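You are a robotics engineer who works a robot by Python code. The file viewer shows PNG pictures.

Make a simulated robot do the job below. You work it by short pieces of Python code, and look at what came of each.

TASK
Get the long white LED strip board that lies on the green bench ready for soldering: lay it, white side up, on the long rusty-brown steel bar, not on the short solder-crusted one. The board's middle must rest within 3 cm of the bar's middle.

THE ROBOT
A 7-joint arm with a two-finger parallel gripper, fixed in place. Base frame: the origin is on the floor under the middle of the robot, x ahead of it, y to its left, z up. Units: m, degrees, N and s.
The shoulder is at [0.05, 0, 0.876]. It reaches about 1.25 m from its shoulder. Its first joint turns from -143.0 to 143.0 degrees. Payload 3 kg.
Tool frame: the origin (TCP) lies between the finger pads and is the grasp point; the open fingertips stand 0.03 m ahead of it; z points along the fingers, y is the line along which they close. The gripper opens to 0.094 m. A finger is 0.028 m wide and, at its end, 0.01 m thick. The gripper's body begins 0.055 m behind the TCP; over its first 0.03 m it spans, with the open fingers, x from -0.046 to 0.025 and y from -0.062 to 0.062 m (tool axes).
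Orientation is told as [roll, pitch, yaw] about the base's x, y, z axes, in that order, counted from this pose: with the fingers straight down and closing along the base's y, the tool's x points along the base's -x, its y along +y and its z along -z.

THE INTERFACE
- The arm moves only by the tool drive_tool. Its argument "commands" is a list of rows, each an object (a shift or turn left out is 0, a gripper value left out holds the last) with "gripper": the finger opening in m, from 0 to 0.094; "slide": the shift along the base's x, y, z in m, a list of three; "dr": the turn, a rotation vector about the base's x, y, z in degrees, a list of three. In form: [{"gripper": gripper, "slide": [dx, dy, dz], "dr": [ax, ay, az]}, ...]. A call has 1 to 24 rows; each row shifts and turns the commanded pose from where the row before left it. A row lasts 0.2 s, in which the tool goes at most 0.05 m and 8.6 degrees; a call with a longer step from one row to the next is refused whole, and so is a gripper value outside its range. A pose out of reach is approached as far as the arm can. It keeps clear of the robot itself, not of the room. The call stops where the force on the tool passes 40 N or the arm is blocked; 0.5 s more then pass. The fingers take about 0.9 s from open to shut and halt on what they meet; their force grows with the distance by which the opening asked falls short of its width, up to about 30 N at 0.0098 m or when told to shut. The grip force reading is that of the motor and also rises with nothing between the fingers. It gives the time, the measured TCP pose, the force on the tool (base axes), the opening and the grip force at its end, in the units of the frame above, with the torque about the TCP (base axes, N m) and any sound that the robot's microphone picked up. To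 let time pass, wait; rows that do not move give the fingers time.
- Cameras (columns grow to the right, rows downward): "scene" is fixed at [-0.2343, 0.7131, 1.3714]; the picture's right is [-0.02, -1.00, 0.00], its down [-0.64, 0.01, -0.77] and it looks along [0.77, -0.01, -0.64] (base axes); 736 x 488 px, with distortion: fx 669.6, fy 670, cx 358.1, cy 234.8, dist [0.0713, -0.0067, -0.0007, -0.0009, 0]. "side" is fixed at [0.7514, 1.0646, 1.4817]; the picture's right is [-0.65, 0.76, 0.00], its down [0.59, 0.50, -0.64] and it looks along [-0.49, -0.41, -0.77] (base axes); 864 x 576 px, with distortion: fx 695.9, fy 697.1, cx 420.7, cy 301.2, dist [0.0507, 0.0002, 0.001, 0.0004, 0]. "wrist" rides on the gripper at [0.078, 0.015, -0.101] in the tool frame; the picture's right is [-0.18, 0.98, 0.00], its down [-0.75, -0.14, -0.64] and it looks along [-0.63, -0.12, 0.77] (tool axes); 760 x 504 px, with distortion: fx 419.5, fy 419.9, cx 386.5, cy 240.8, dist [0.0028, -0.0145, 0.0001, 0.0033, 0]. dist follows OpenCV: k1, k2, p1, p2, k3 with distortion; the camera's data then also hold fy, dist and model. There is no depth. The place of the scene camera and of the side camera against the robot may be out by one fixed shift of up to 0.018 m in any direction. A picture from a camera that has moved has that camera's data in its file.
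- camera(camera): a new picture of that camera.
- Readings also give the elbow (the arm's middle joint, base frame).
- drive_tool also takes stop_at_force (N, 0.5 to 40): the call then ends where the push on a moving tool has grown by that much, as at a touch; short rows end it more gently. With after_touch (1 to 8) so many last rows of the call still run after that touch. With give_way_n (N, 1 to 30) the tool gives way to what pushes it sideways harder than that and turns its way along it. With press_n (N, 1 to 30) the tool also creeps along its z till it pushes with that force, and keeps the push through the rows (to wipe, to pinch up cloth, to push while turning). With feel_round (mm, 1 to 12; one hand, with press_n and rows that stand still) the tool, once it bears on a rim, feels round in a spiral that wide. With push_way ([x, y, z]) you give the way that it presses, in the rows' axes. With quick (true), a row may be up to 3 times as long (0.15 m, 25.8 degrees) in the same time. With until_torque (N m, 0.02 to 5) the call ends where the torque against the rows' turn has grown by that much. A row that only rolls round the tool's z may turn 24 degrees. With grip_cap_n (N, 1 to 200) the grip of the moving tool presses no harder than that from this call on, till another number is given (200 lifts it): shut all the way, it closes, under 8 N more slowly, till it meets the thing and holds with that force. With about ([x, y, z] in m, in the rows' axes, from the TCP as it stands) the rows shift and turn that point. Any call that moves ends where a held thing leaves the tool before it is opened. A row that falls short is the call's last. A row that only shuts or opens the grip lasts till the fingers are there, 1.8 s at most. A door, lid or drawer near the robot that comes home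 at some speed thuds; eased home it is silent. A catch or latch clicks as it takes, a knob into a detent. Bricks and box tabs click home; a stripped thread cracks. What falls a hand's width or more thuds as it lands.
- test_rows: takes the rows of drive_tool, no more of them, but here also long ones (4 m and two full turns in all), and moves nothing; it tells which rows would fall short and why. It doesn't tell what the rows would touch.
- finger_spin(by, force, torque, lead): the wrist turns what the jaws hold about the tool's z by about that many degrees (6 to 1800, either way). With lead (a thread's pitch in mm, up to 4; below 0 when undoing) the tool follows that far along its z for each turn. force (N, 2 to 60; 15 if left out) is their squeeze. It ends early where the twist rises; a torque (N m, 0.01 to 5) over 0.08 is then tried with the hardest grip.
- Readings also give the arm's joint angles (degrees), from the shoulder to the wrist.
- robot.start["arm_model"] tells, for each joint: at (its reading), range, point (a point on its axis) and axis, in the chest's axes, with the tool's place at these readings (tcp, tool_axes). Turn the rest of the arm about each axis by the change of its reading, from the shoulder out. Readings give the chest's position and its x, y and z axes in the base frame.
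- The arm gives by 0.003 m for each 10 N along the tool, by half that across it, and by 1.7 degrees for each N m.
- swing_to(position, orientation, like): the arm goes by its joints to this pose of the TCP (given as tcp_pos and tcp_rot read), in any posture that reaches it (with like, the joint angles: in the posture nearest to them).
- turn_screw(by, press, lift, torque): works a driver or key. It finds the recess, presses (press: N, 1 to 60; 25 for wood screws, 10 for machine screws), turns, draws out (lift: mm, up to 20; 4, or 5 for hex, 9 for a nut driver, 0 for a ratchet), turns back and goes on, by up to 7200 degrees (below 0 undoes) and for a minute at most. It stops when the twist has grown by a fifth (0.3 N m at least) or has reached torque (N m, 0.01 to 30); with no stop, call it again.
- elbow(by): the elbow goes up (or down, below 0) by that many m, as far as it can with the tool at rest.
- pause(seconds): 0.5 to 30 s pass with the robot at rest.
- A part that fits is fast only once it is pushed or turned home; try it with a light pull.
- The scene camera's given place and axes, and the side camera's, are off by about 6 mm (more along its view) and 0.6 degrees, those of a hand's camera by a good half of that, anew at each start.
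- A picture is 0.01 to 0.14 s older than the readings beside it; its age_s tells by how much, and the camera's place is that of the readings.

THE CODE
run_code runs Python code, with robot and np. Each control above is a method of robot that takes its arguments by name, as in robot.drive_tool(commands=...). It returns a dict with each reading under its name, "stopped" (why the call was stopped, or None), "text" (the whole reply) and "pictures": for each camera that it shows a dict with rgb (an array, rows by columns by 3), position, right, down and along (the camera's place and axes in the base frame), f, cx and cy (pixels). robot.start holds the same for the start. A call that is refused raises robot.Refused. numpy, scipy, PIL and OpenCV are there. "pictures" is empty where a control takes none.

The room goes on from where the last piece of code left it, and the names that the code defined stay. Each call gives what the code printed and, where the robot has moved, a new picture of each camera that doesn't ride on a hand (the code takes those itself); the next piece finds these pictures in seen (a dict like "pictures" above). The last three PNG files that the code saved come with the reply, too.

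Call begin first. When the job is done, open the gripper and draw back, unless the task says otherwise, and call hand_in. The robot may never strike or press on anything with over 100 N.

Request:
begin()

```text
The code runs in /workdir/runs/start0.
t: 0.0
tcp_pos: [0.5979, 0.4415, 0.9747]
tcp_rot: [0.0, -0.1, 0.0]
wrist_force: [0.0, 0.6, -1.4]
moment: [0.04, 0.01, -0.02]
finger_gap: 0.0939
gripper_force: 0.1
joint angles: [-39.0, 14.8, 0.2, 15.7, -0.2, 24.2, 38.9]
elbow: [0.4129, 0.2947, 1.3473]
chest position: [0.0002, 0.0006, 0.9609]
chest axes: [[1.0, 0.0, -0.0001], [0.0, 1.0, -0.0001], [0.0001, 0.0001, 1.0]]
at 0 s; pictures: scene, side
```

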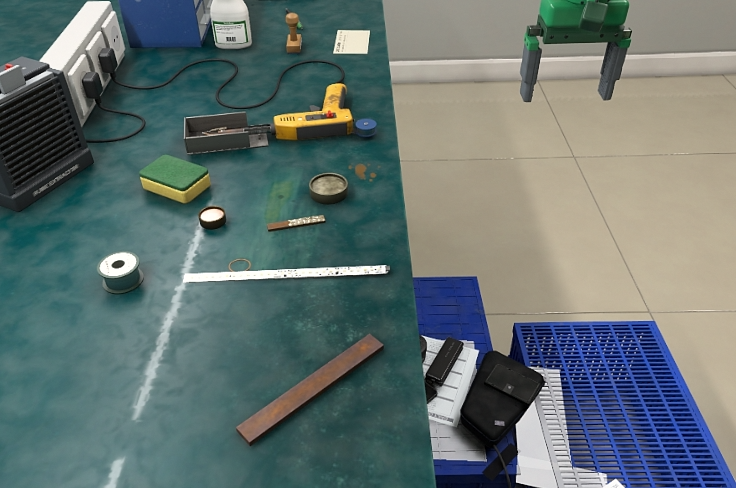

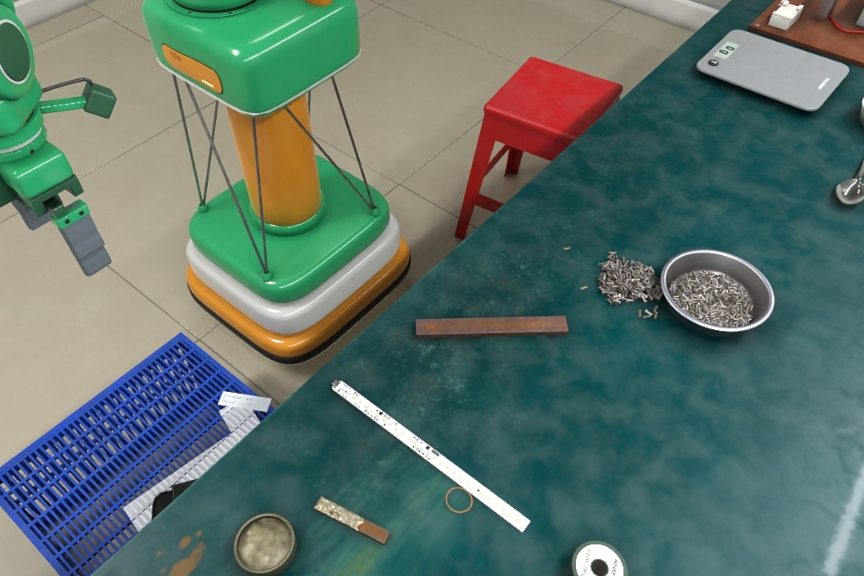

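```python
import cv2, json
from PIL import Image
s=robot.start
print(s.keys())
for k,v in s.items():
    if k!='pictures': print(k,v)
for n,p in s['pictures'].items():
    print(n,{k:v for k,v in p.items() if k!='rgb'})
def crop(p,x0,y0,x1,y1,sc,fn):
    im=Image.fromarray(np.asarray(p['rgb']).astype(np.uint8)).crop((x0,y0,x1,y1)).resize((int((x1-x0)*sc),int((y1-y0)*sc)),Image.BICUBIC); im.save(fn)
crop(s['pictures']['scene'],160,190,420,460,4,'a.png')
crop(s['pictures']['side'],300,290,600,560,4,'b.png')
r=robot.camera(camera='wrist')
print(r['text']); 
p=r['pictures']['wrist'];print({k:v for k,v in p.items() if k!='rgb'})
Image.fromarray(p['rgb']).save('w.png')
```

```text
dict_keys(['stopped', 'text', 't', 'tcp_pos', 'tcp_rot', 'wrist_force', 'moment', 'finger_gap', 'gripper_force', 'joint angles', 'elbow', 'chest position', 'chest axes', 'pictures', 'arm_model'])
stopped None
text t: 0.0
tcp_pos: [0.5979, 0.4415, 0.9747]
tcp_rot: [0.0, -0.1, 0.0]
wrist_force: [0.0, 0.6, -1.4]
moment: [0.04, 0.01, -0.02]
finger_gap: 0.0939
gripper_force: 0.1
joint angles: [-39.0, 14.8, 0.2, 15.7, -0.2, 24.2, 38.9]
elbow: [0.4129, 0.2947, 1.3473]
chest position: [0.0002, 0.0006, 0.9609]
chest axes: [[1.0, 0.0, -0.0001], [0.0, 1.0, -0.0001], [0.0001, 0.0001, 1.0]]
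t 0.0
tcp_pos [0.5979, 0.4415, 0.9747]
tcp_rot [0.0, -0.1, 0.0]
wrist_force [0.0, 0.6, -1.4]
moment [0.04, 0.01, -0.02]
finger_gap 0.0939
gripper_force 0.1
joint angles [-39.0, 14.8, 0.2, 15.7, -0.2, 24.2, 38.9]
elbow [0.4129, 0.2947, 1.3473]
chest position [0.0002, 0.0006, 0.9609]
chest axes [[1.0, 0.0, -0.0001], [0.0, 1.0, -0.0001], [0.0001, 0.0001, 1.0]]
arm_model {'at': [-39.04, 14.82, 0.16, 15.71, -0.24, 24.24, 38.89], 'range': [[-141.0, 141.0], [-24.0, 37.0], [-36.0, 36.0], [-17.0, 37.0], [-164.0, 164.0], [-39.0, 39.0], [-172.0, 172.0]], 'point': [[0.0499, -0.0001, -0.0848], [0.0976, 0.0386, 0.1505], [0.1868, 0.1106, 0.2673], [0.4125, 0.2916, 0.3841], [0.4734, 0.3407, 0.3597], [0.5985, 0.4416, 0.2103], [0.5985, 0.4416, 0.1503]], 'axis': [[0.0001, 0.0001, -1.0], [-1.8894, 2.3303, 0.0001], [1.1089, 0.8991, -1.4007], [-2.5074, 3.1165, 0.0156], [0.7432, 0.5994, -0.2974], [-1.8834, 2.3351, -0.0002], [-0.0001, -0.0001, -1.0]], 'slides': [False, False, False, False, False, False, False], 'tcp': [0.5985, 0.4416, 0.0153], 'tool_axes': [[-1.0, 0.0, 0.0001], [0.0, 1.0, -0.0001], [-0.0001, -0.0001, -1.0]]}
scene {'position': array([-0.2343,  0.7131,  1.3714]), 'right': array([-0.0176, -0.9998,  0.    ]), 'down': array([-0.6384,  0.0112, -0.7696]), 'along': array([ 0.7695, -0.0135, -0.6385]), 'f': 669.6, 'cx': 358.1, 'cy': 234.8, 'fy': 670.0, 'dist': array([ 0.0713, -0.0067, -0.0007, -0.0009,  0.    ]), 'model': 'radial', 'age_s': 0.05}
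wrist {'position': array([0.5218, 0.4567, 1.0768]), 'right': array([ 0.1848,  0.9828, -0.0013]), 'down': array([ 0.7534, -0.1408,  0.6423]), 'along': array([ 0.6311, -0.1197, -0.7664]), 'f': 419.5, 'cx': 386.5, 'cy': 240.8, 'fy': 419.9, 'dist': array([ 0.0028, -0.0145,  0.0001,  0.0033,  0.    ]), 'model': 'radial', 'age_s': 0.023}
side {'position': array([0.7514, 1.0646, 1.4817]), 'right': array([-0.6456,  0.7637,  0.    ]), 'down': array([ 0.5883,  0.4974, -0.6376]), 'along': array([-0.4869, -0.4116, -0.7704]), 'f': 695.9, 'cx': 420.7, 'cy': 301.2, 'fy': 697.1, 'dist': array([0.0507, 0.0002, 0.001 , 0.0004, 0.    ]), 'model': 'radial', 'age_s': 0.057}
taken
{'position': array([0.5218, 0.4567, 1.0768]), 'right': array([ 0.1848,  0.9828, -0.0013]), 'down': array([ 0.7534, -0.1408,  0.6423]), 'along': array([ 0.6311, -0.1197, -0.7664]), 'f': 419.5, 'cx': 386.5, 'cy': 240.8, 'fy': 419.9, 'dist': array([ 0.0028, -0.0145,  0.0001,  0.0033,  0.    ]), 'model': 'radial', 'age_s': 0.023}
at 0 s; pictures: a.png, b.png, w.png
```

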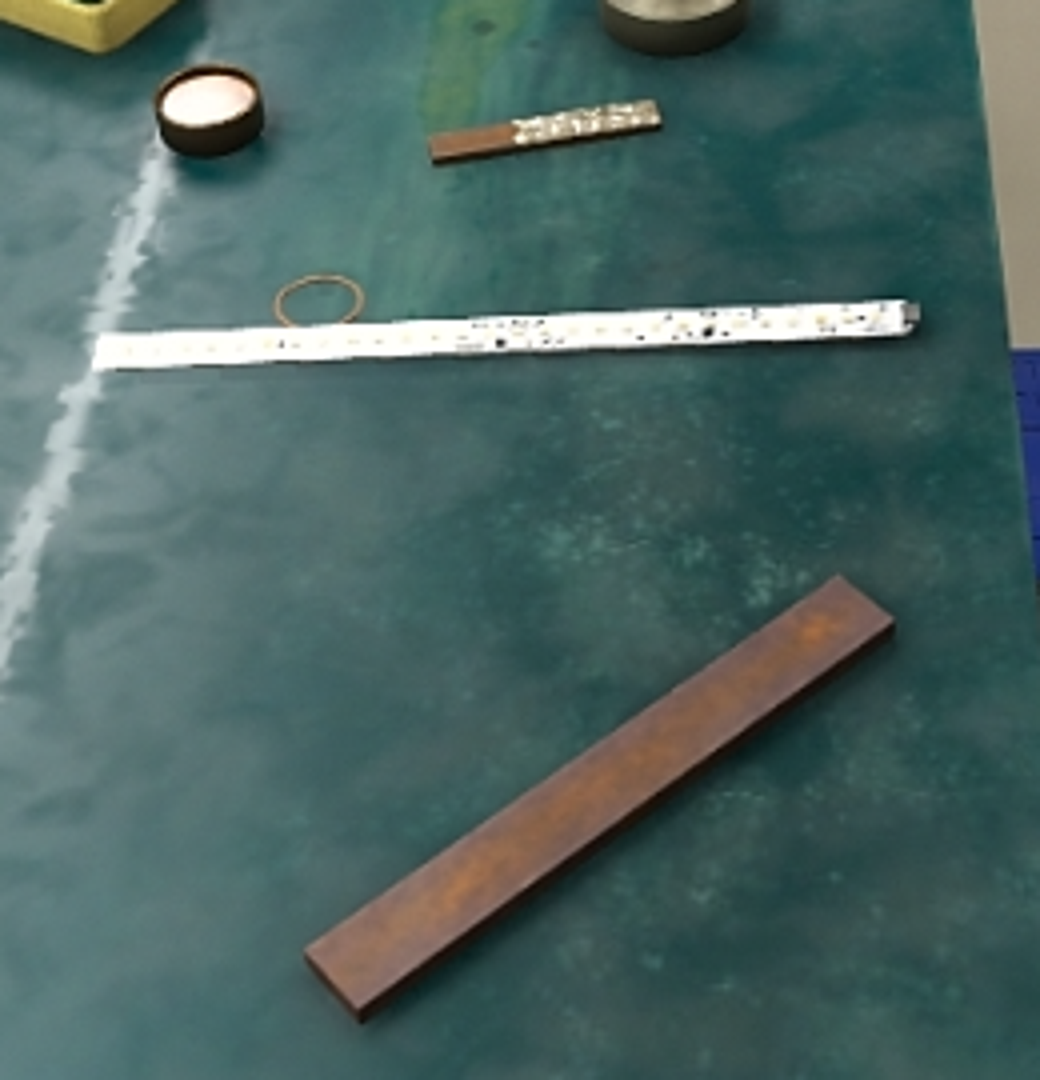

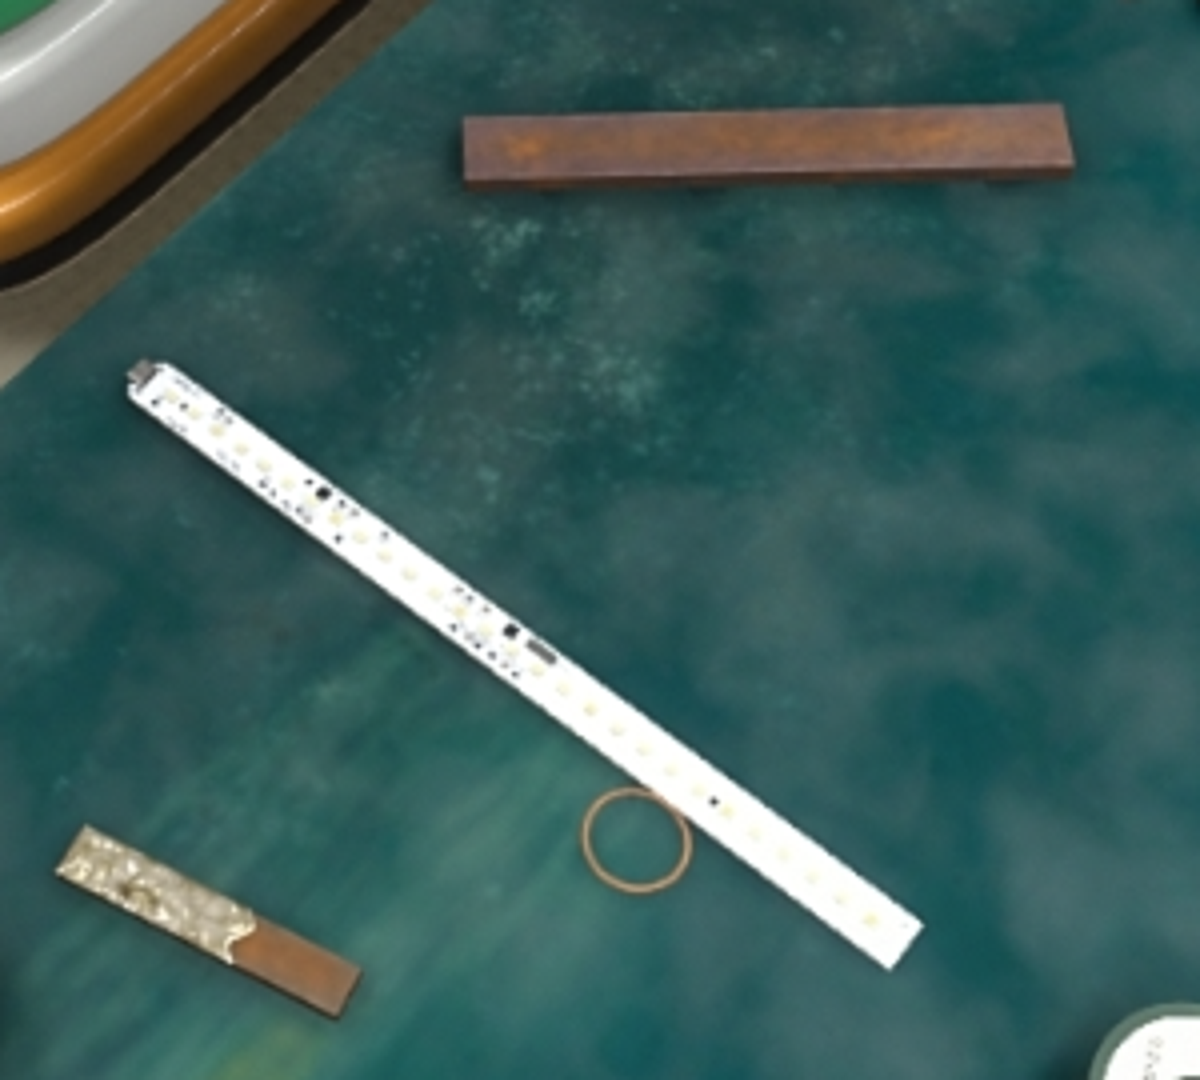

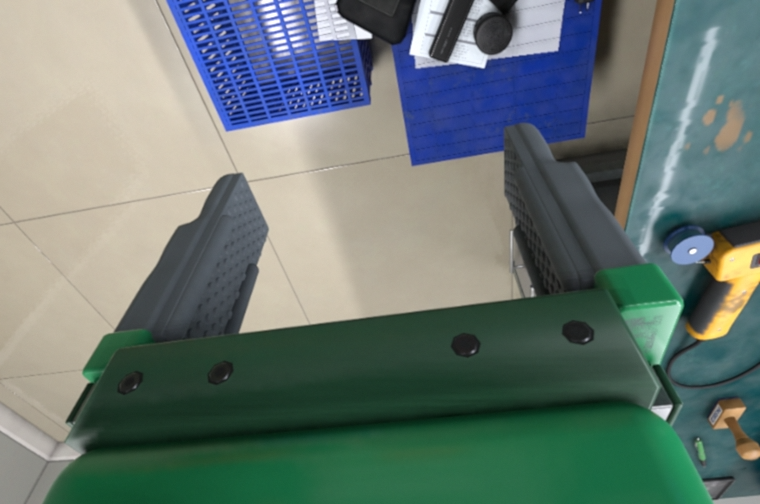

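```python
def ray(p,u,v):
    K=np.array([[p['f'],0,p['cx']],[0,p['fy'],p['cy']],[0,0,1]])
    x,y=cv2.undistortPoints(np.array([[[u,v]]],float),K,np.array(p['dist'],float))[0,0]
    d=x*np.array(p['right'])+y*np.array(p['down'])+np.array(p['along'])
    return np.array(p['position']),d/np.linalg.norm(d)
def tri(rs):
    A=np.zeros((3,3));b=np.zeros(3)
    for o,d in rs:
        M=np.eye(3)-np.outer(d,d);A+=M;b+=M@o
    X=np.linalg.solve(A,b)
    return X,[round(float(np.linalg.norm(np.cross(X-o,d))),4) for o,d in rs]
def onz(p,u,v,z):
    o,d=ray(p,u,v);return o+d*(z-o[2])/d[2]
def proj(p,X):
    X=np.atleast_2d(X).astype(float)
    R=np.array([p['right'],p['down'],p['along']]);c=(X-p['position'])@R.T
    K=np.array([[p['f'],0,p['cx']],[0,p['fy'],p['cy']],[0,0,1]])
    return cv2.projectPoints(c,np.zeros(3),np.zeros(3),K,np.array(p['dist'],float))[0][:,0]
np.set_printoptions(precision=4,suppress=True)
S0=s['pictures']['scene'];D0=s['pictures']['side']
a=lambda x,y:(160+x/4-.5,190+y/4-.5); b=lambda x,y:(300+x/4-.5,290+y/4-.5)
pairs={'s1':((97,335),(890,968)),'s2':((93,370),(923,927)),'s3':((908,298),(125,392)),'s4':((914,333),(162,360)),
'b1':((840,575),(465,180)),'b2':((895,622),(463,117)),'b3':((360,1010),(1062,104)),'b4':((305,953),(1075,168)),
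'ring':((320,302),(637,840)),'sh1':((430,135),(340,1017)),'sh2':((657,100),(55,870))}
P={}
for k,(u,v) in pairs.items():
    P[k],e=tri([ray(S0,*a(*u)),ray(D0,*b(*v))]);print(k,P[k],e)
```

```text
s1 [0.4565 0.9514 0.7299] [0.0075, 0.0075]
s2 [0.4406 0.9509 0.7281] [0.0082, 0.0082]
s3 [0.4618 0.6655 0.7369] [0.0051, 0.0051]
s4 [0.4452 0.6647 0.7353] [0.0056, 0.0056]
b1 [0.331  0.694  0.7392] [0.0056, 0.0056]
b2 [0.3113 0.6771 0.7398] [0.005, 0.005]
b3 [0.1785 0.828  0.7415] [0.0068, 0.0068]
b4 [0.1976 0.8454 0.7398] [0.007, 0.007]
ring [0.4721 0.876  0.7293] [0.0074, 0.0074]
sh1 [0.5636 0.8452 0.7308] [0.0078, 0.0078]
sh2 [0.5839 0.7577 0.7307] [0.0063, 0.0063]
at 0 s; pictures: none, as the robot has not moved
```

```python
from scipy.spatial.transform import Rotation as Rot
last=s
def Rof(rpy): return Rot.from_euler('xyz',rpy,degrees=True)
def state():
    global last
    last=robot.pause(seconds=0.5); return last
def rows_to(pos,rpy,step=0.03,astep=6,grip=None,frm=None):
    frm=frm or last
    d=np.array(pos)-np.array(frm['tcp_pos'])
    rv=(Rof(rpy)*Rof(frm['tcp_rot']).inv()).as_rotvec(degrees=True)
    n=int(max(1,np.ceil(np.linalg.norm(d)/step),np.ceil(np.linalg.norm(rv)/astep)))
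    rows=[{'slide':(d/n).tolist(),'dr':(rv/n).tolist()} for _ in range(n)]
    if grip is not None:
        for r_ in rows:r_['gripper']=grip
    return rows
def show(r):
    print({k:r.get(k) for k in ['t','stopped','tcp_pos','tcp_rot','wrist_force','moment','finger_gap','gripper_force']})
def go(pos,rpy,step=0.03,astep=6,grip=None,**kw):
    global last
    rows=rows_to(pos,rpy,step,astep,grip)
    for i in range(0,len(rows),24):
        last=robot.drive_tool(commands=rows[i:i+24],**kw)
        if last['stopped']:break
    show(last);return last
def wpic(fn=None):
    p=robot.camera(camera='wrist')['pictures']['wrist']
    if fn:Image.fromarray(p['rgb']).save(fn)
    return p
print(robot.test_rows(commands=rows_to([0.45,0.81,0.92],[0,0,91]))['text'])
go([0.45,0.81,0.92],[0,0,91]);print(last['text'])
W1=wpic('w.png')
```

```text
would fall short: row 14, 15, 16 (row 14: joint 6 at its end (1 is at the shoulder); short by 0.017 m and 4.0 degrees; no clear posture reaches the last pose from here; it does with the tool turned by [15.0, 0.0, 0.0] degrees about the base axes)
{'t': 3.5, 'stopped': None, 'tcp_pos': [0.4754, 0.7472, 0.9296], 'tcp_rot': [0.1, 0.0, 75.9], 'wrist_force': [0.3, 0.3, -0.1], 'moment': [0.02, 0.01, 0.02], 'finger_gap': 0.0939, 'gripper_force': 0.1}
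t: 3.5
tcp_pos: [0.4754, 0.7472, 0.9296]
tcp_rot: [0.1, 0.0, 75.9]
wrist_force: [0.3, 0.3, -0.1]
moment: [0.02, 0.01, 0.02]
finger_gap: 0.0939
gripper_force: 0.1
joint angles: [-60.5, 28.8, 0.1, -4.9, 0.1, 37.8, -15.5]
elbow: [0.3442, 0.5154, 1.1472]
out of reach, approached as far as the arm can: row 14 (row 14: joint 6 at its end (1 is at the shoulder); short by 0.017 m and 4.0 degrees)
joints allow a turn about the tool's z of: [190.0, -150.0]
chest position: [0.0002, 0.0006, 0.9609]
chest axes: [[1.0, 0.0, -0.0001], [0.0, 1.0, -0.0001], [0.0001, 0.0001, 1.0]]
at 4 s; pictures: scene, side, w.png
```

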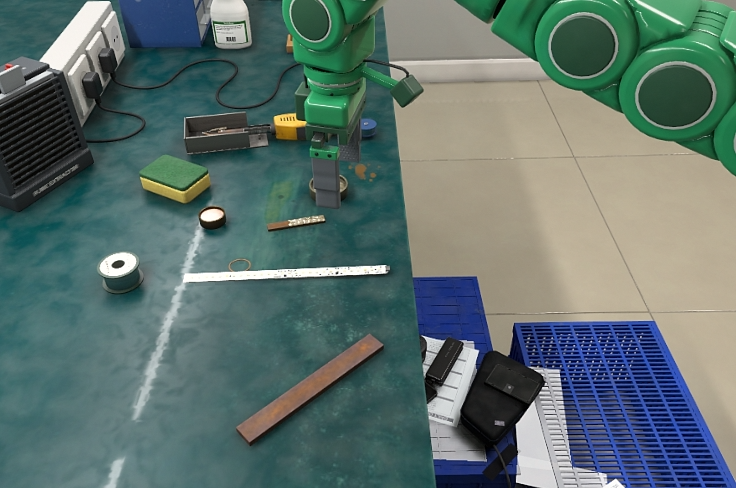

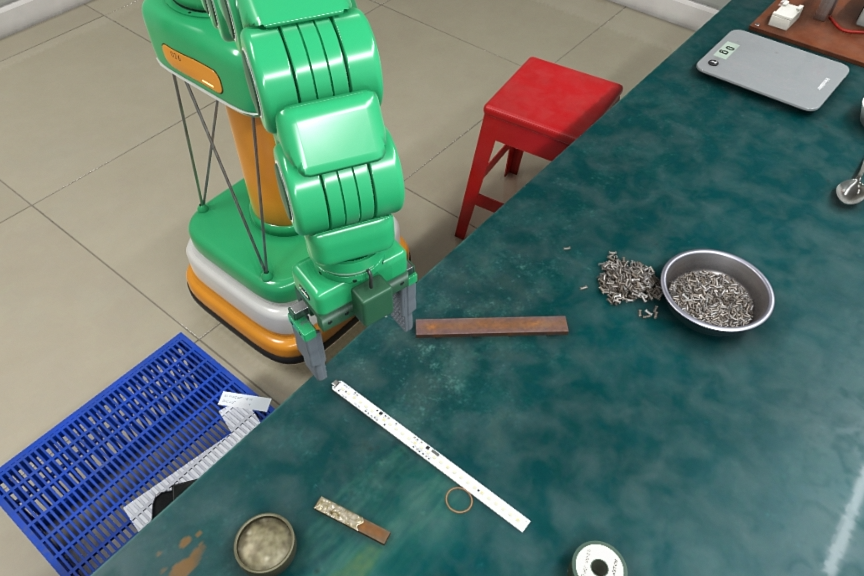

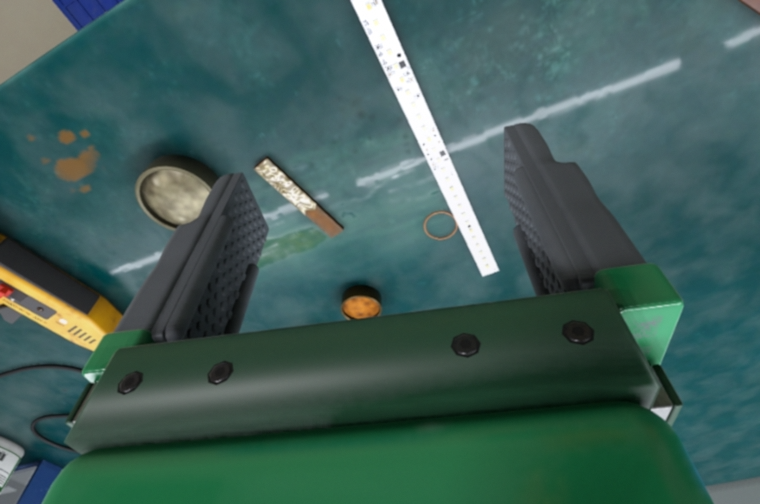

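```python
def test(pos,rpy):
    d=np.array(pos)-np.array(last['tcp_pos'])
    rv=(Rof(rpy)*Rof(last['tcp_rot']).inv()).as_rotvec(degrees=True)
    return robot.test_rows(commands=[{'slide':d.tolist(),'dr':rv.tolist()}])['text']
for pos,rpy in [([0.451,0.808,0.76],[0,0,91]),([0.451,0.808,0.79],[0,0,91]),([0.451,0.808,0.82],[0,0,91]),([0.451,0.808,0.85],[0,0,91]),([0.451,0.79,0.76],[0,0,91]),([0.451,0.77,0.76],[0,0,91]),([0.451,0.77,0.82],[0,0,91]),([0.255,0.761,0.77],[0,0,131]),([0.255,0.761,0.85],[0,0,131])]:
    print(pos,rpy,test(pos,rpy))
```

```text
[0.451, 0.808, 0.76] [0, 0, 91] would fall short: row 1 (row 1: joint 6 at its end (1 is at the shoulder); short by 0.148 m and 12.0 degrees; no clear posture reaches the last pose from here; it does with the tool turned by [0.0, -15.0, 0.0] degrees about the base axes)
[0.451, 0.808, 0.79] [0, 0, 91] would fall short: row 1 (row 1: joint 6 at its end (1 is at the shoulder); short by 0.135 m and 13.0 degrees; no clear posture reaches the last pose from here; it does with the tool turned by [0.0, -15.0, 0.0] degrees about the base axes)
[0.451, 0.808, 0.82] [0, 0, 91] would fall short: row 1 (row 1: joint 6 at its end (1 is at the shoulder); short by 0.117 m and 14.0 degrees; no clear posture reaches the last pose from here; it does with the tool turned by [0.0, -15.0, 0.0] degrees about the base axes)
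[0.451, 0.808, 0.85] [0, 0, 91] would fall short: row 1 (row 1: joint 6 at its end (1 is at the shoulder); short by 0.097 m and 14.0 degrees; no clear posture reaches the last pose from here; it does with the tool turned by [0.0, -15.0, 0.0] degrees about the base axes)
[0.451, 0.79, 0.76] [0, 0, 91] would fall short: row 1 (row 1: the arm can't take that pose from this posture; short by 0.067 m and 6.0 degrees; no clear posture reaches the last pose from here; it does with the tool turned by [0.0, -15.0, 0.0] degrees about the base axes)
[0.451, 0.77, 0.76] [0, 0, 91] every row is in reach
[0.451, 0.77, 0.82] [0, 0, 91] every row is in reach
[0.255, 0.761, 0.77] [0, 0, 131] every row is in reach
[0.255, 0.761, 0.85] [0, 0, 131] every row is in reach
at 4 s; pictures: scene, side
```

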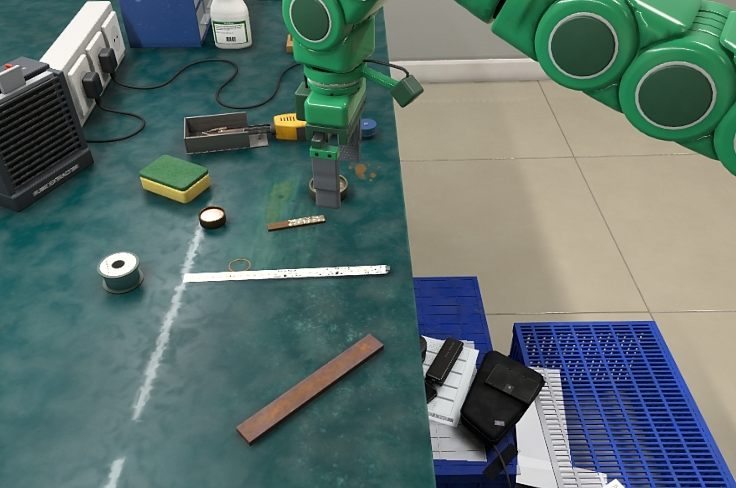

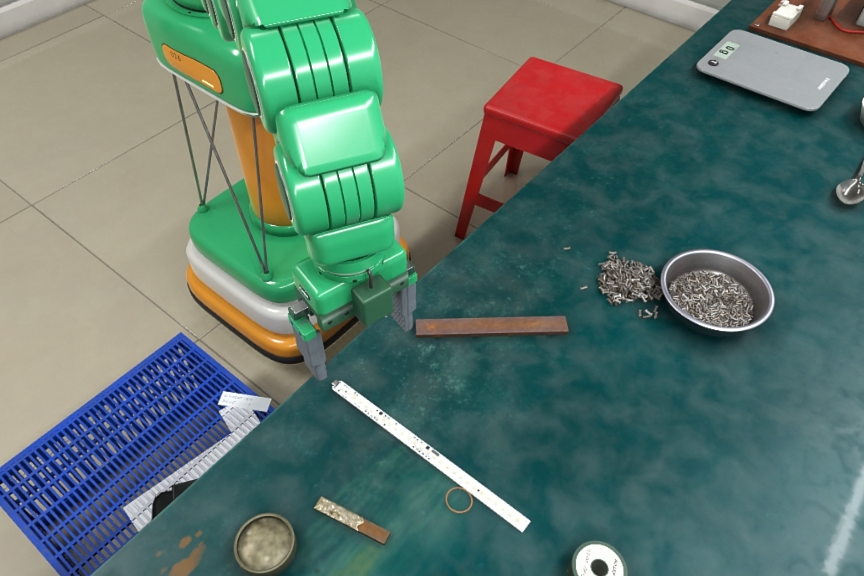

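```python
def go(pos,rpy,step=0.03,astep=6,grip=None,check=True,**kw):
    global last
    rows=rows_to(pos,rpy,step,astep,grip)
    if check:
        t=robot.test_rows(commands=rows[:24])['text']
        if 'every row' not in t: print('NOT MOVED',t); return None
    for i in range(0,len(rows),24):
        last=robot.drive_tool(commands=rows[i:i+24],**kw)
        if last['stopped']:break
    show(last);return last
go([0.45,0.68,0.90],[0,0,91]); W2=wpic('w2.png')
go([0.45,0.76,0.82],[0,0,91]); W3=wpic('w3.png')
go([0.30,0.70,0.88],[0,0,131]); W4=wpic('w4.png')
```

```text
{'t': 5.2, 'stopped': None, 'tcp_pos': [0.4494, 0.6794, 0.9005], 'tcp_rot': [-0.2, -0.2, 91.0], 'wrist_force': [1.1, -0.6, 0.2], 'moment': [0.0, -0.01, 0.03], 'finger_gap': 0.0939, 'gripper_force': 0.1}
{'t': 6.6, 'stopped': None, 'tcp_pos': [0.4497, 0.7586, 0.8198], 'tcp_rot': [0.2, 0.4, 90.8], 'wrist_force': [0.6, -0.3, 0.0], 'moment': [-0.03, 0.02, -0.01], 'finger_gap': 0.0939, 'gripper_force': 0.1}
{'t': 8.4, 'stopped': None, 'tcp_pos': [0.2984, 0.7029, 0.879], 'tcp_rot': [0.0, -0.3, 131.3], 'wrist_force': [1.3, -0.7, -0.3], 'moment': [0.01, 0.05, 0.0], 'finger_gap': 0.0939, 'gripper_force': 0.0}
at 8 s; pictures: scene, side, w2.png, w3.png, w4.png
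```

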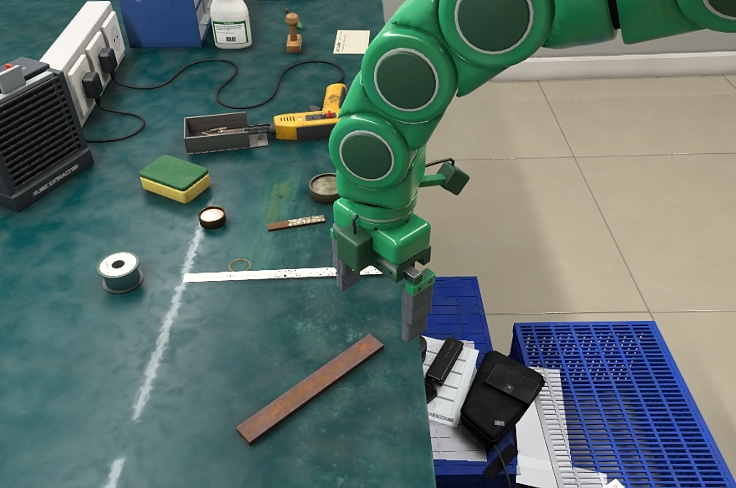

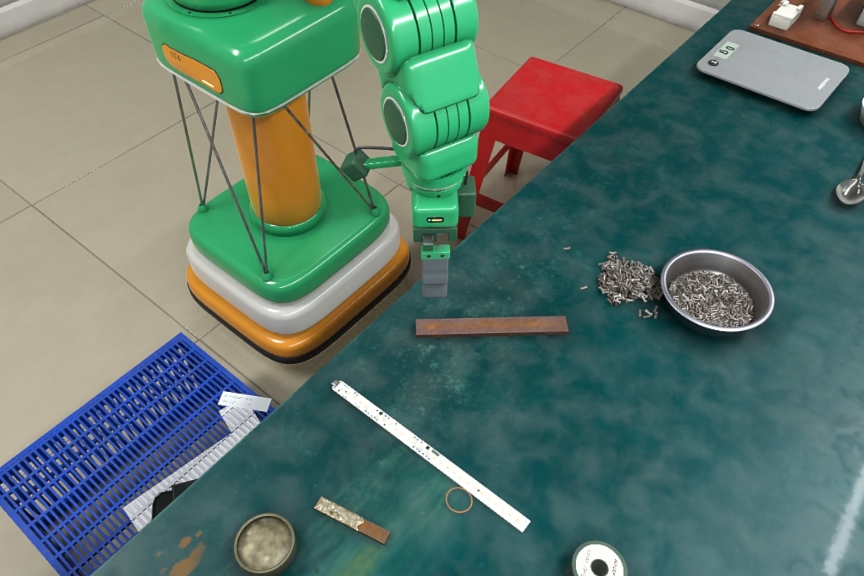

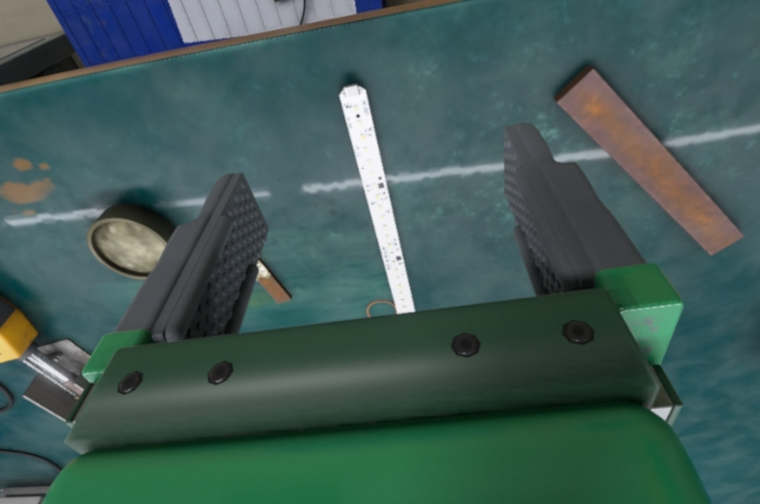

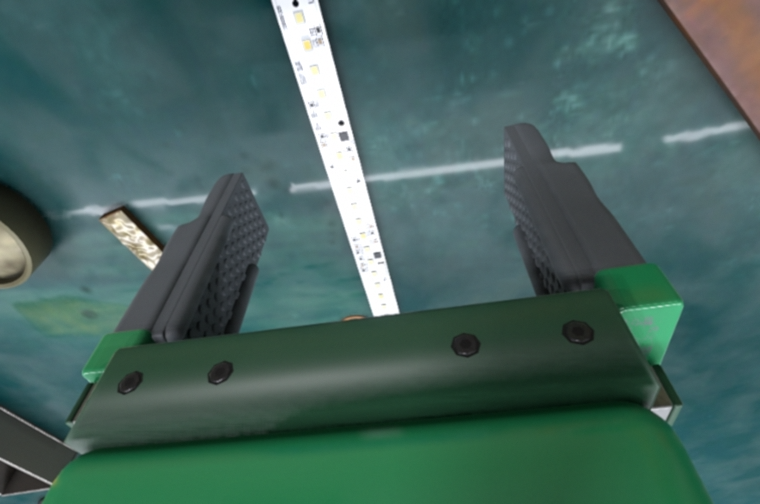

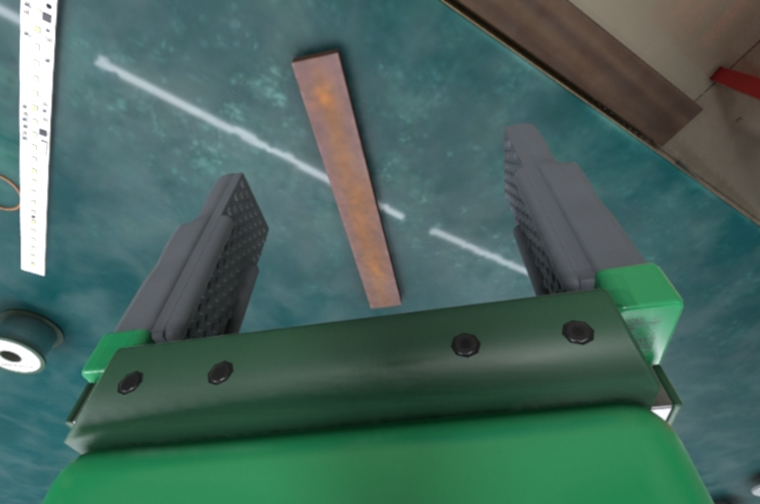

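```python
feat={'chip1':[(W1,402.5,64.5),(W2,381,185.5),(W3,343.5,136),(W4,47,17)],
'chip2':[(W1,442.5,153.5),(W2,398.5,258.5),(W3,377.5,255.5),(W4,43,132)],
'endA':[(W1,482,276),(W4,22,270)],'endB':[(W1,498.5,271),(W4,44.5,275.5)],
'b1':[(W2,556,100),(W4,292,63)],'b2':[(W2,594,68),(W4,338,53)],'b3':[(W2,743,236),(W4,401,304)],'b4':[(W2,711,254),(W4,371,308)]}
Q={}
for k,l in feat.items():
    Q[k],e=tri([ray(*x) for x in l]);print(k,Q[k],e)
for z in (0.73,0.735):
    print(z,[onz(W2,*uv,z) for uv in [(339,95),(366,91),(352,85)]])
crop(W2,300,70,450,320,4,'a.png');crop(W3,250,0,430,330,3,'b.png');crop(W4,270,30,420,320,3.5,'c.png')
```

```text
chip1 [0.4692 0.7629 0.7451] [0.0043, 0.0001, 0.0011, 0.0031]
chip2 [0.4672 0.8353 0.7452] [0.0046, 0.0002, 0.0014, 0.0034]
endA [0.4779 0.9786 0.7417] [0.0052, 0.0052]
endB [0.4623 0.9802 0.7395] [0.0044, 0.0044]
b1 [0.3485 0.7254 0.7354] [0.0013, 0.0013]
b2 [0.3286 0.7069 0.7382] [0.0008, 0.0008]
b3 [0.188  0.8666 0.7356] [0.0013, 0.0013]
b4 [0.2098 0.881  0.7385] [0.0018, 0.0018]
0.73 [array([0.486 , 0.6994, 0.73  ]), array([0.4681, 0.6998, 0.73  ]), array([0.4762, 0.6945, 0.73  ])]
0.735 [array([0.4851, 0.6976, 0.735 ]), array([0.4675, 0.698 , 0.735 ]), array([0.4755, 0.6928, 0.735 ])]
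at 8 s; pictures: a.png, b.png, c.png
```

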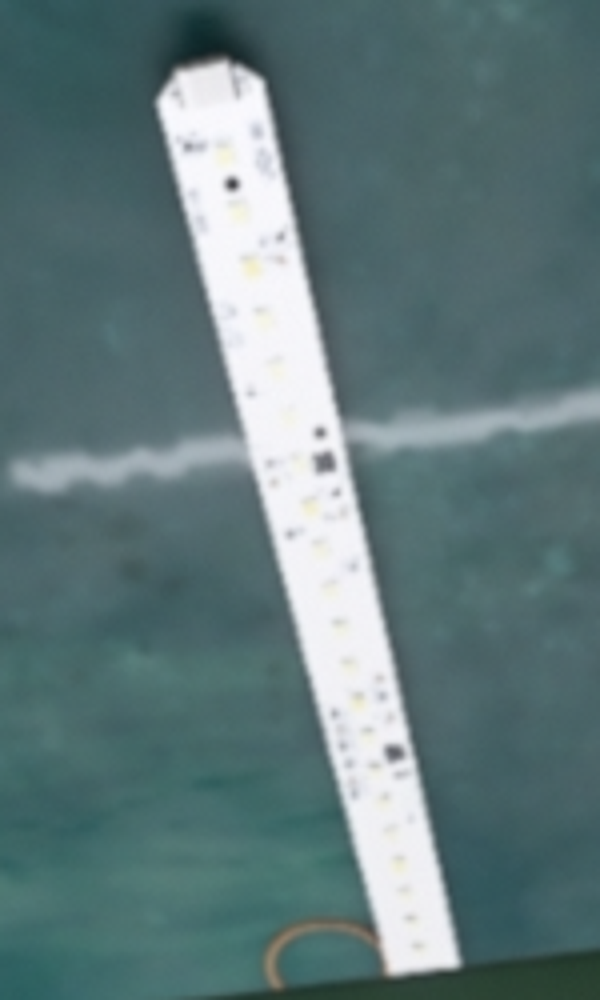

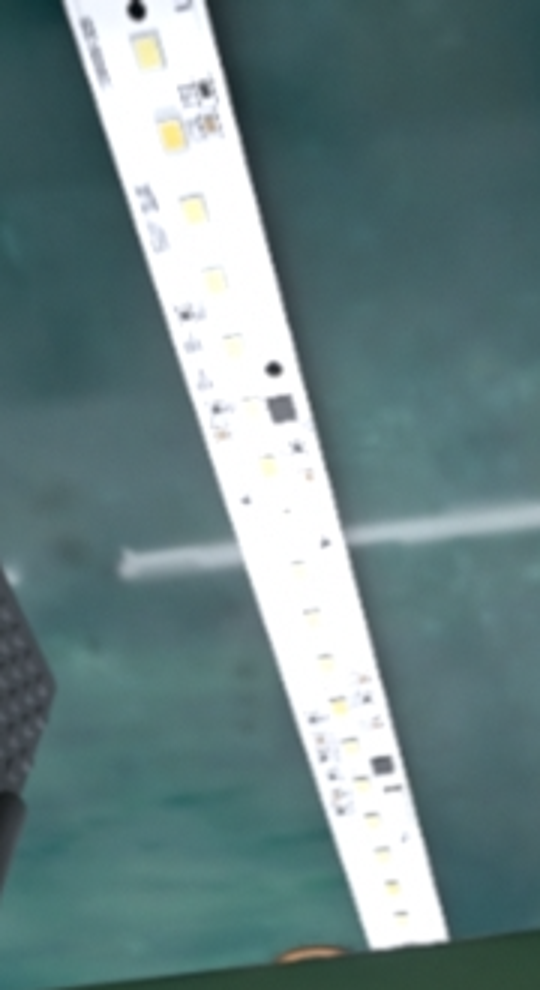

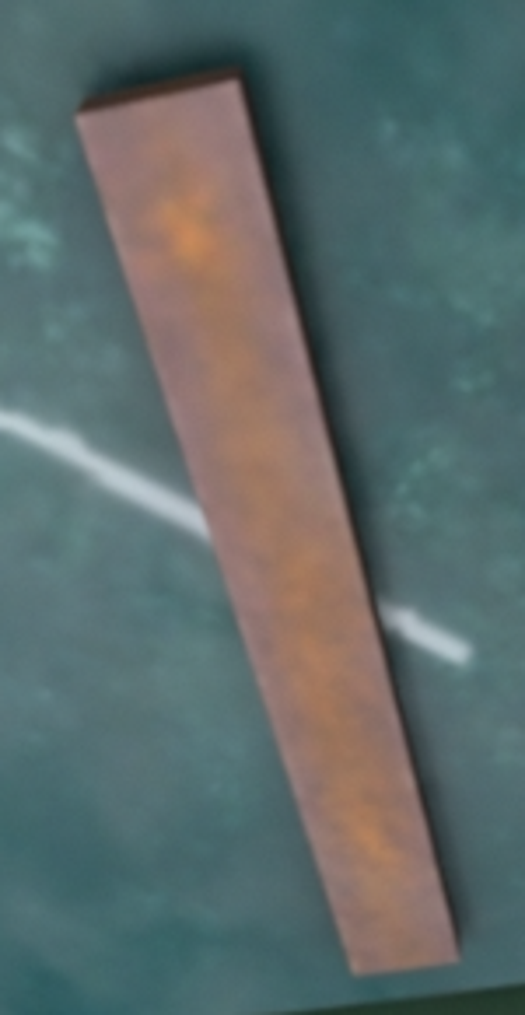

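```python
def shot(fn=None):
    state(); p=wpic(fn); p['tcp']=np.array(last['tcp_pos']); p['rpy']=np.array(last['tcp_rot']); return p
W5=shot()
print(W4['position'],W5['position'],W4['along'],W5['along'])
go([0.38,0.76,0.92],[0,0,30]); W6=shot('w2.png')
go([0.36,0.78,0.90],[0,0,-50]); W7=shot('w3.png')
print(last['text'])
R0=np.diag([-1.,1,-1])
def toolR(rpy): return Rof(rpy).as_matrix()@R0
p=W5
for x in (-0.014,-0.01,0,0.01,0.014):
    print(x,proj(p,np.array([p['tcp']+toolR(p['rpy'])@np.array([x,y,0.03]) for y in (-0.047,0.047)])).ravel())
im=Image.new('RGB',(1200,600))
im.paste(Image.fromarray(p['rgb']).crop((190,150,290,250)).resize((600,600),Image.BICUBIC),(0,0))
im.paste(Image.fromarray(p['rgb']).crop((480,110,580,210)).resize((600,600),Image.BICUBIC),(600,0));im.save('a.png')
```

```text
[0.3406 0.6335 0.9818] [0.3401 0.6336 0.9796] [-0.3264  0.5557 -0.7647] [-0.323   0.5579 -0.7645]
{'t': 12.7, 'stopped': None, 'tcp_pos': [0.3835, 0.7591, 0.921], 'tcp_rot': [0.2, 0.3, 30.0], 'wrist_force': [-0.2, -0.5, 0.0], 'moment': [0.02, -0.02, 0.02], 'finger_gap': 0.0939, 'gripper_force': 0.0}
{'t': 16.5, 'stopped': None, 'tcp_pos': [0.3586, 0.7806, 0.8978], 'tcp_rot': [-0.4, 0.0, -50.1], 'wrist_force': [-0.3, -0.1, 1.1], 'moment': [0.01, -0.01, 0.04], 'finger_gap': 0.0939, 'gripper_force': 0.0}
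t: 17.0
tcp_pos: [0.3585, 0.7805, 0.8979]
tcp_rot: [-0.4, -0.1, -50.1]
wrist_force: [-0.9, 0.2, -0.1]
mean force: [0.08, 0.0, 0.28]
moment: [-0.01, 0.02, -0.03]
finger_gap: 0.0939
gripper_force: 0.1
joint angles: [-75.4, 25.1, 4.6, 2.4, -2.2, 31.7, 116.3]
elbow: [0.2515, 0.5366, 1.1883]
chest position: [0.0001, 0.0006, 0.9609]
chest axes: [[1.0, 0.0, 0.0], [0.0, 1.0, -0.0001], [0.0, 0.0001, 1.0]]
-0.014 [279.9586 227.2494 522.0945 190.9178]
-0.01 [276.4799 219.3105 522.3341 181.777 ]
0 [267.3051 198.3589 522.974  157.5535]
0.01 [257.382  175.6735 523.6775 131.1629]
0.014 [253.183  166.0655 523.9783 119.9347]
at 17 s; pictures: scene, side, w2.png, w3.png, a.png
```

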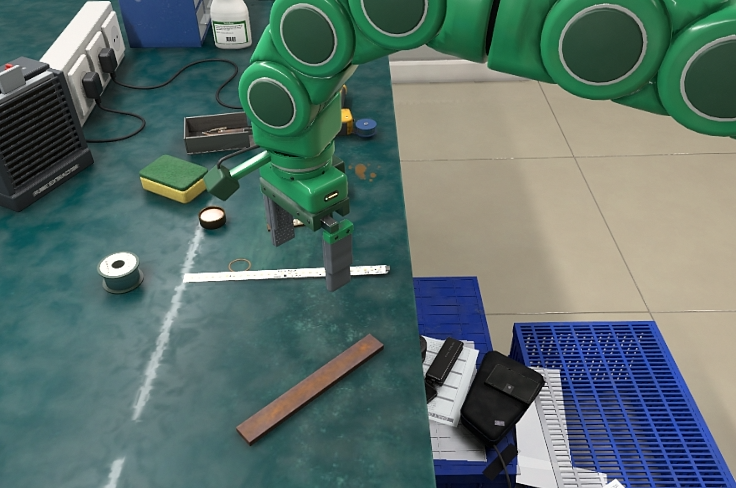

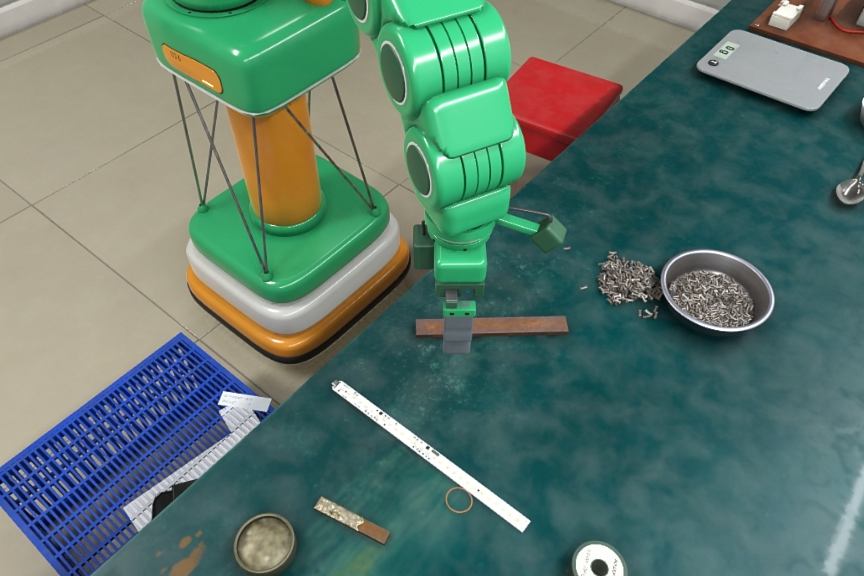

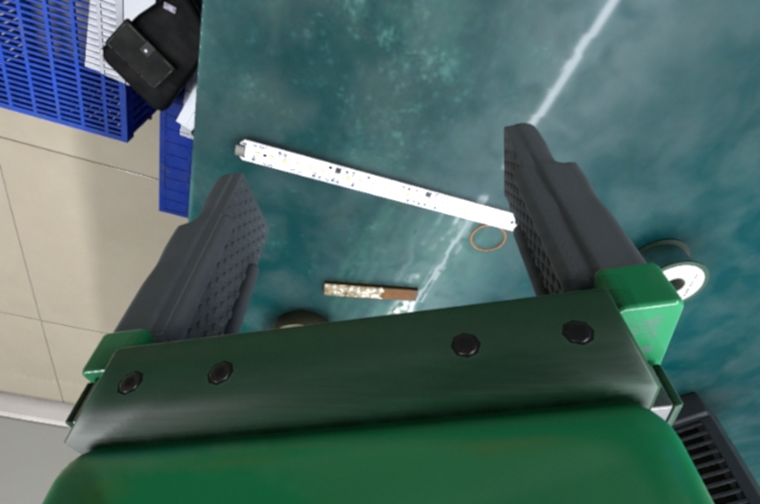

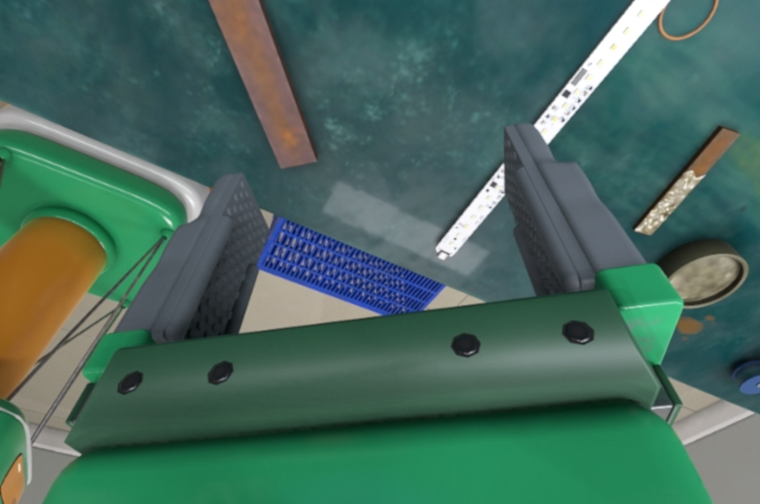

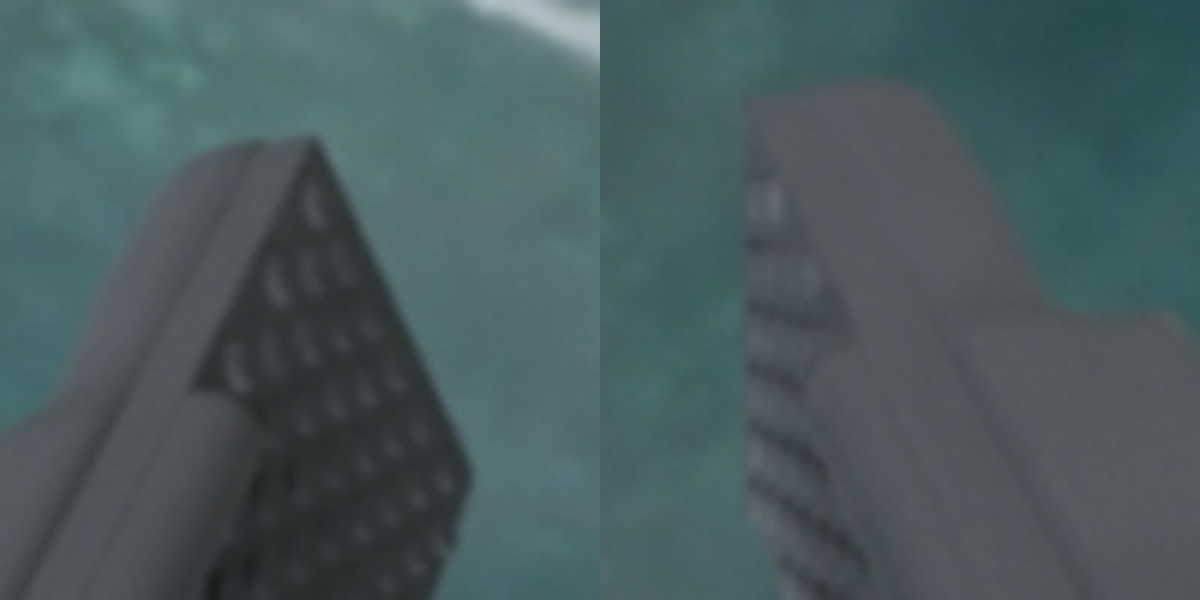

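```python
from scipy.optimize import least_squares
def dark(p,u,v,r=3):
    g=p['rgb'].astype(float).mean(2);u0,v0=int(round(u)),int(round(v))
    w=g[v0-r:v0+r+1,u0-r:u0+r+1];w=np.clip((w.min()+np.percentile(w,80))/2-w,0,None)
    yy,xx=np.mgrid[v0-r:v0+r+1,u0-r:u0+r+1];return (xx*w).sum()/w.sum(),(yy*w).sum()/w.sum()
V={'W1':W1,'W2':W2,'W3':W3,'W4':W4,'W6':W6,'W7':W7,'S':S0,'D':D0}
obs=[]
for k,l in {'chip1':[('W1',402.5,64.5),('W2',381,185.5),('W3',343.5,136),('W4',47,17),('W6',338,170.5),('W7',494,186),('S',*a(709,331)),('D',*b(323,493))],
 'chip2':[('W1',442.5,153.5),('W2',398.5,258.5),('W3',377.5,255.5),('W4',43,132),('W6',428.5,194.5),('W7',567,94),('S',*a(501,343)),('D',*b(511,631))]}.items():
    for n,u,v in l:
        uv=dark(V[n],u,v,3 if n[0]=='W' else 2);obs.append((k,n,*uv))
c4=lambda x,y:(270+x/3.5-.5,30+y/3.5-.5)
obs+=[('endA','W1',482,276),('endA','W4',22,270),('endB','W1',498.5,271),('endB','W4',44.5,275.5),('endA','S',*a(97,335)),('endA','D',*b(890,968)),('endB','S',*a(93,370)),('endB','D',*b(923,927)),
('b1','W2',556,100),('b2','W2',594,68),('b3','W2',743,236),('b4','W2',711,254),
('b1','W4',*c4(77,118)),('b2','W4',*c4(240,80)),('b3','W4',*c4(460,960)),('b4','W4',*c4(354,976)),('b1','W7',316,161),('b2','W7',280,168)]
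for k in ['b1','b2','b3','b4']:
    obs+=[(k,'S',*a(*pairs[k][0])),(k,'D',*b(*pairs[k][1]))]
obs+=[('ring','W1',440,226),('ring','W6',488.5,238),('ring','S',*a(320,302)),('ring','D',*b(637,840))]
names=sorted({o[0] for o in obs})
def adj(p,x):
    q=dict(p);R=np.array([p['right'],p['down'],p['along']]).T
    q['position']=np.array(p['position'])+R@x[:3];R2=R@Rot.from_rotvec(x[3:6]).as_matrix()
    q['right'],q['down'],q['along']=R2.T;return q
tips=[((0.014,-0.047),(242.3,172.3)),((-0.014,-0.047),(268.2,228)),((0.014,0.047),(504.2,126.3)),((-0.014,0.047),(504.2,193.5))]
def res(x,usetips=True):
    cw,cs,cd=x[:6],x[6:12],x[12:18];X=x[18:].reshape(-1,3);r=[]
    C={n:adj(p,cw if n[0]=='W' else cs if n=='S' else cd) for n,p in V.items()}
    for k,n,u,v in obs: r+=list(proj(C[n],X[names.index(k)])[0]-(u,v))
    q=adj(W5,cw)
    if usetips:
        for (tx,ty),uv in tips: r+=list((proj(q,W5['tcp']+toolR(W5['rpy'])@np.array([tx,ty,0.03]))[0]-uv)/1.5)
    r+=list(cw[:3]/0.004)+list(cw[3:]/0.008)+list(cs[:3]/0.015)+list(cs[3:]/0.012)+list(cd[:3]/0.015)+list(cd[3:]/0.012)
    return np.array(r)
X0=np.array([tri([ray(V[n],u,v) for k2,n,u,v in obs if k2==k])[0] for k in names])
for ut in (False,True):
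    sol=least_squares(res,np.r_[np.zeros(18),X0.ravel()],args=(ut,),x_scale=0.01,loss='soft_l1')
    print(ut,sol.x[:18].reshape(3,6),np.sqrt(np.mean(sol.fun**2)))
    F=dict(zip(names,sol.x[18:].reshape(-1,3)));print(F)
print(np.round(sol.fun,1))
cw,cs,cd=sol.x[:6],sol.x[6:12],sol.x[12:18]
```

```text
False [[ 0.0023 -0.0065 -0.0023 -0.0039  0.0093  0.0054]
 [-0.0168 -0.0153 -0.0005  0.0022 -0.0082  0.0046]
 [-0.0002  0.008  -0.0107 -0.0025 -0.0008  0.0032]] 0.6085399777381634
{'b1': array([0.3472, 0.7128, 0.7498]), 'b2': array([0.3281, 0.696 , 0.7502]), 'b3': array([0.1953, 0.8461, 0.7503]), 'b4': array([0.2137, 0.8632, 0.7497]), 'chip1': array([0.4629, 0.7554, 0.7475]), 'chip2': array([0.4612, 0.8276, 0.7464]), 'endA': array([0.4712, 0.9689, 0.7436]), 'endB': array([0.4558, 0.9689, 0.7423]), 'ring': array([0.4873, 0.8945, 0.7433])}
True [[ 0.0031 -0.0005 -0.0078 -0.0004  0.007   0.0051]
 [-0.0172 -0.0192 -0.0037  0.0042 -0.0078  0.0047]
 [ 0.0003  0.0045 -0.0142 -0.0012 -0.0011  0.0044]] 0.8249550775710868
{'b1': array([0.3471, 0.7129, 0.7575]), 'b2': array([0.328 , 0.6962, 0.758 ]), 'b3': array([0.1957, 0.846 , 0.7576]), 'b4': array([0.2141, 0.8631, 0.7571]), 'chip1': array([0.4627, 0.7555, 0.7554]), 'chip2': array([0.4611, 0.8275, 0.7542]), 'endA': array([0.4712, 0.9684, 0.7514]), 'endB': array([0.4558, 0.9684, 0.7501]), 'ring': array([0.4872, 0.8942, 0.751 ])}
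[ 2.2  0.1 -0.4  0.2 -1.7 -0.8 -0.1  1.1 -0.7  0.2 -0.2 -0.5  0.   0.2
  0.2 -0.3  2.1  0.3 -0.2  0.5 -1.3 -1.8  0.1  0.5 -0.3  0.3 -0.1 -0.3
  0.3 -0.2  0.  -0.3  2.1  0.5 -0.4 -0.9  1.2 -0.5 -0.5 -0.4  0.5  0.2
  0.2  0.2 -0.5 -0.3 -0.   0.1  0.6  0.7 -0.1 -0.5  0.  -0.4 -0.6  0.4
 -0.3 -1.2 -0.3  0.4  0.   0.5  0.7 -0.1 -0.1 -0.3 -0.1 -0.1 -0.1  0.3
 -0.1 -0.2  0.2 -0.3  0.1  0.1 -0.1 -0.1 -0.2  0.4 -0.   0.  -0.  -0.4
  1.4  0.2 -1.1  0.1 -0.4  0.1 -0.2  0.4  3.8 -0.5  4.   1.  -0.2  0.7
  0.   0.3  0.8 -0.1 -1.9 -0.1  0.9  0.6 -1.1 -1.3 -0.2  0.4 -0.6  0.4
  0.   0.3 -0.9 -0.1 -0.1  0.4]
at 17 s; pictures: none, as the robot has not moved
```

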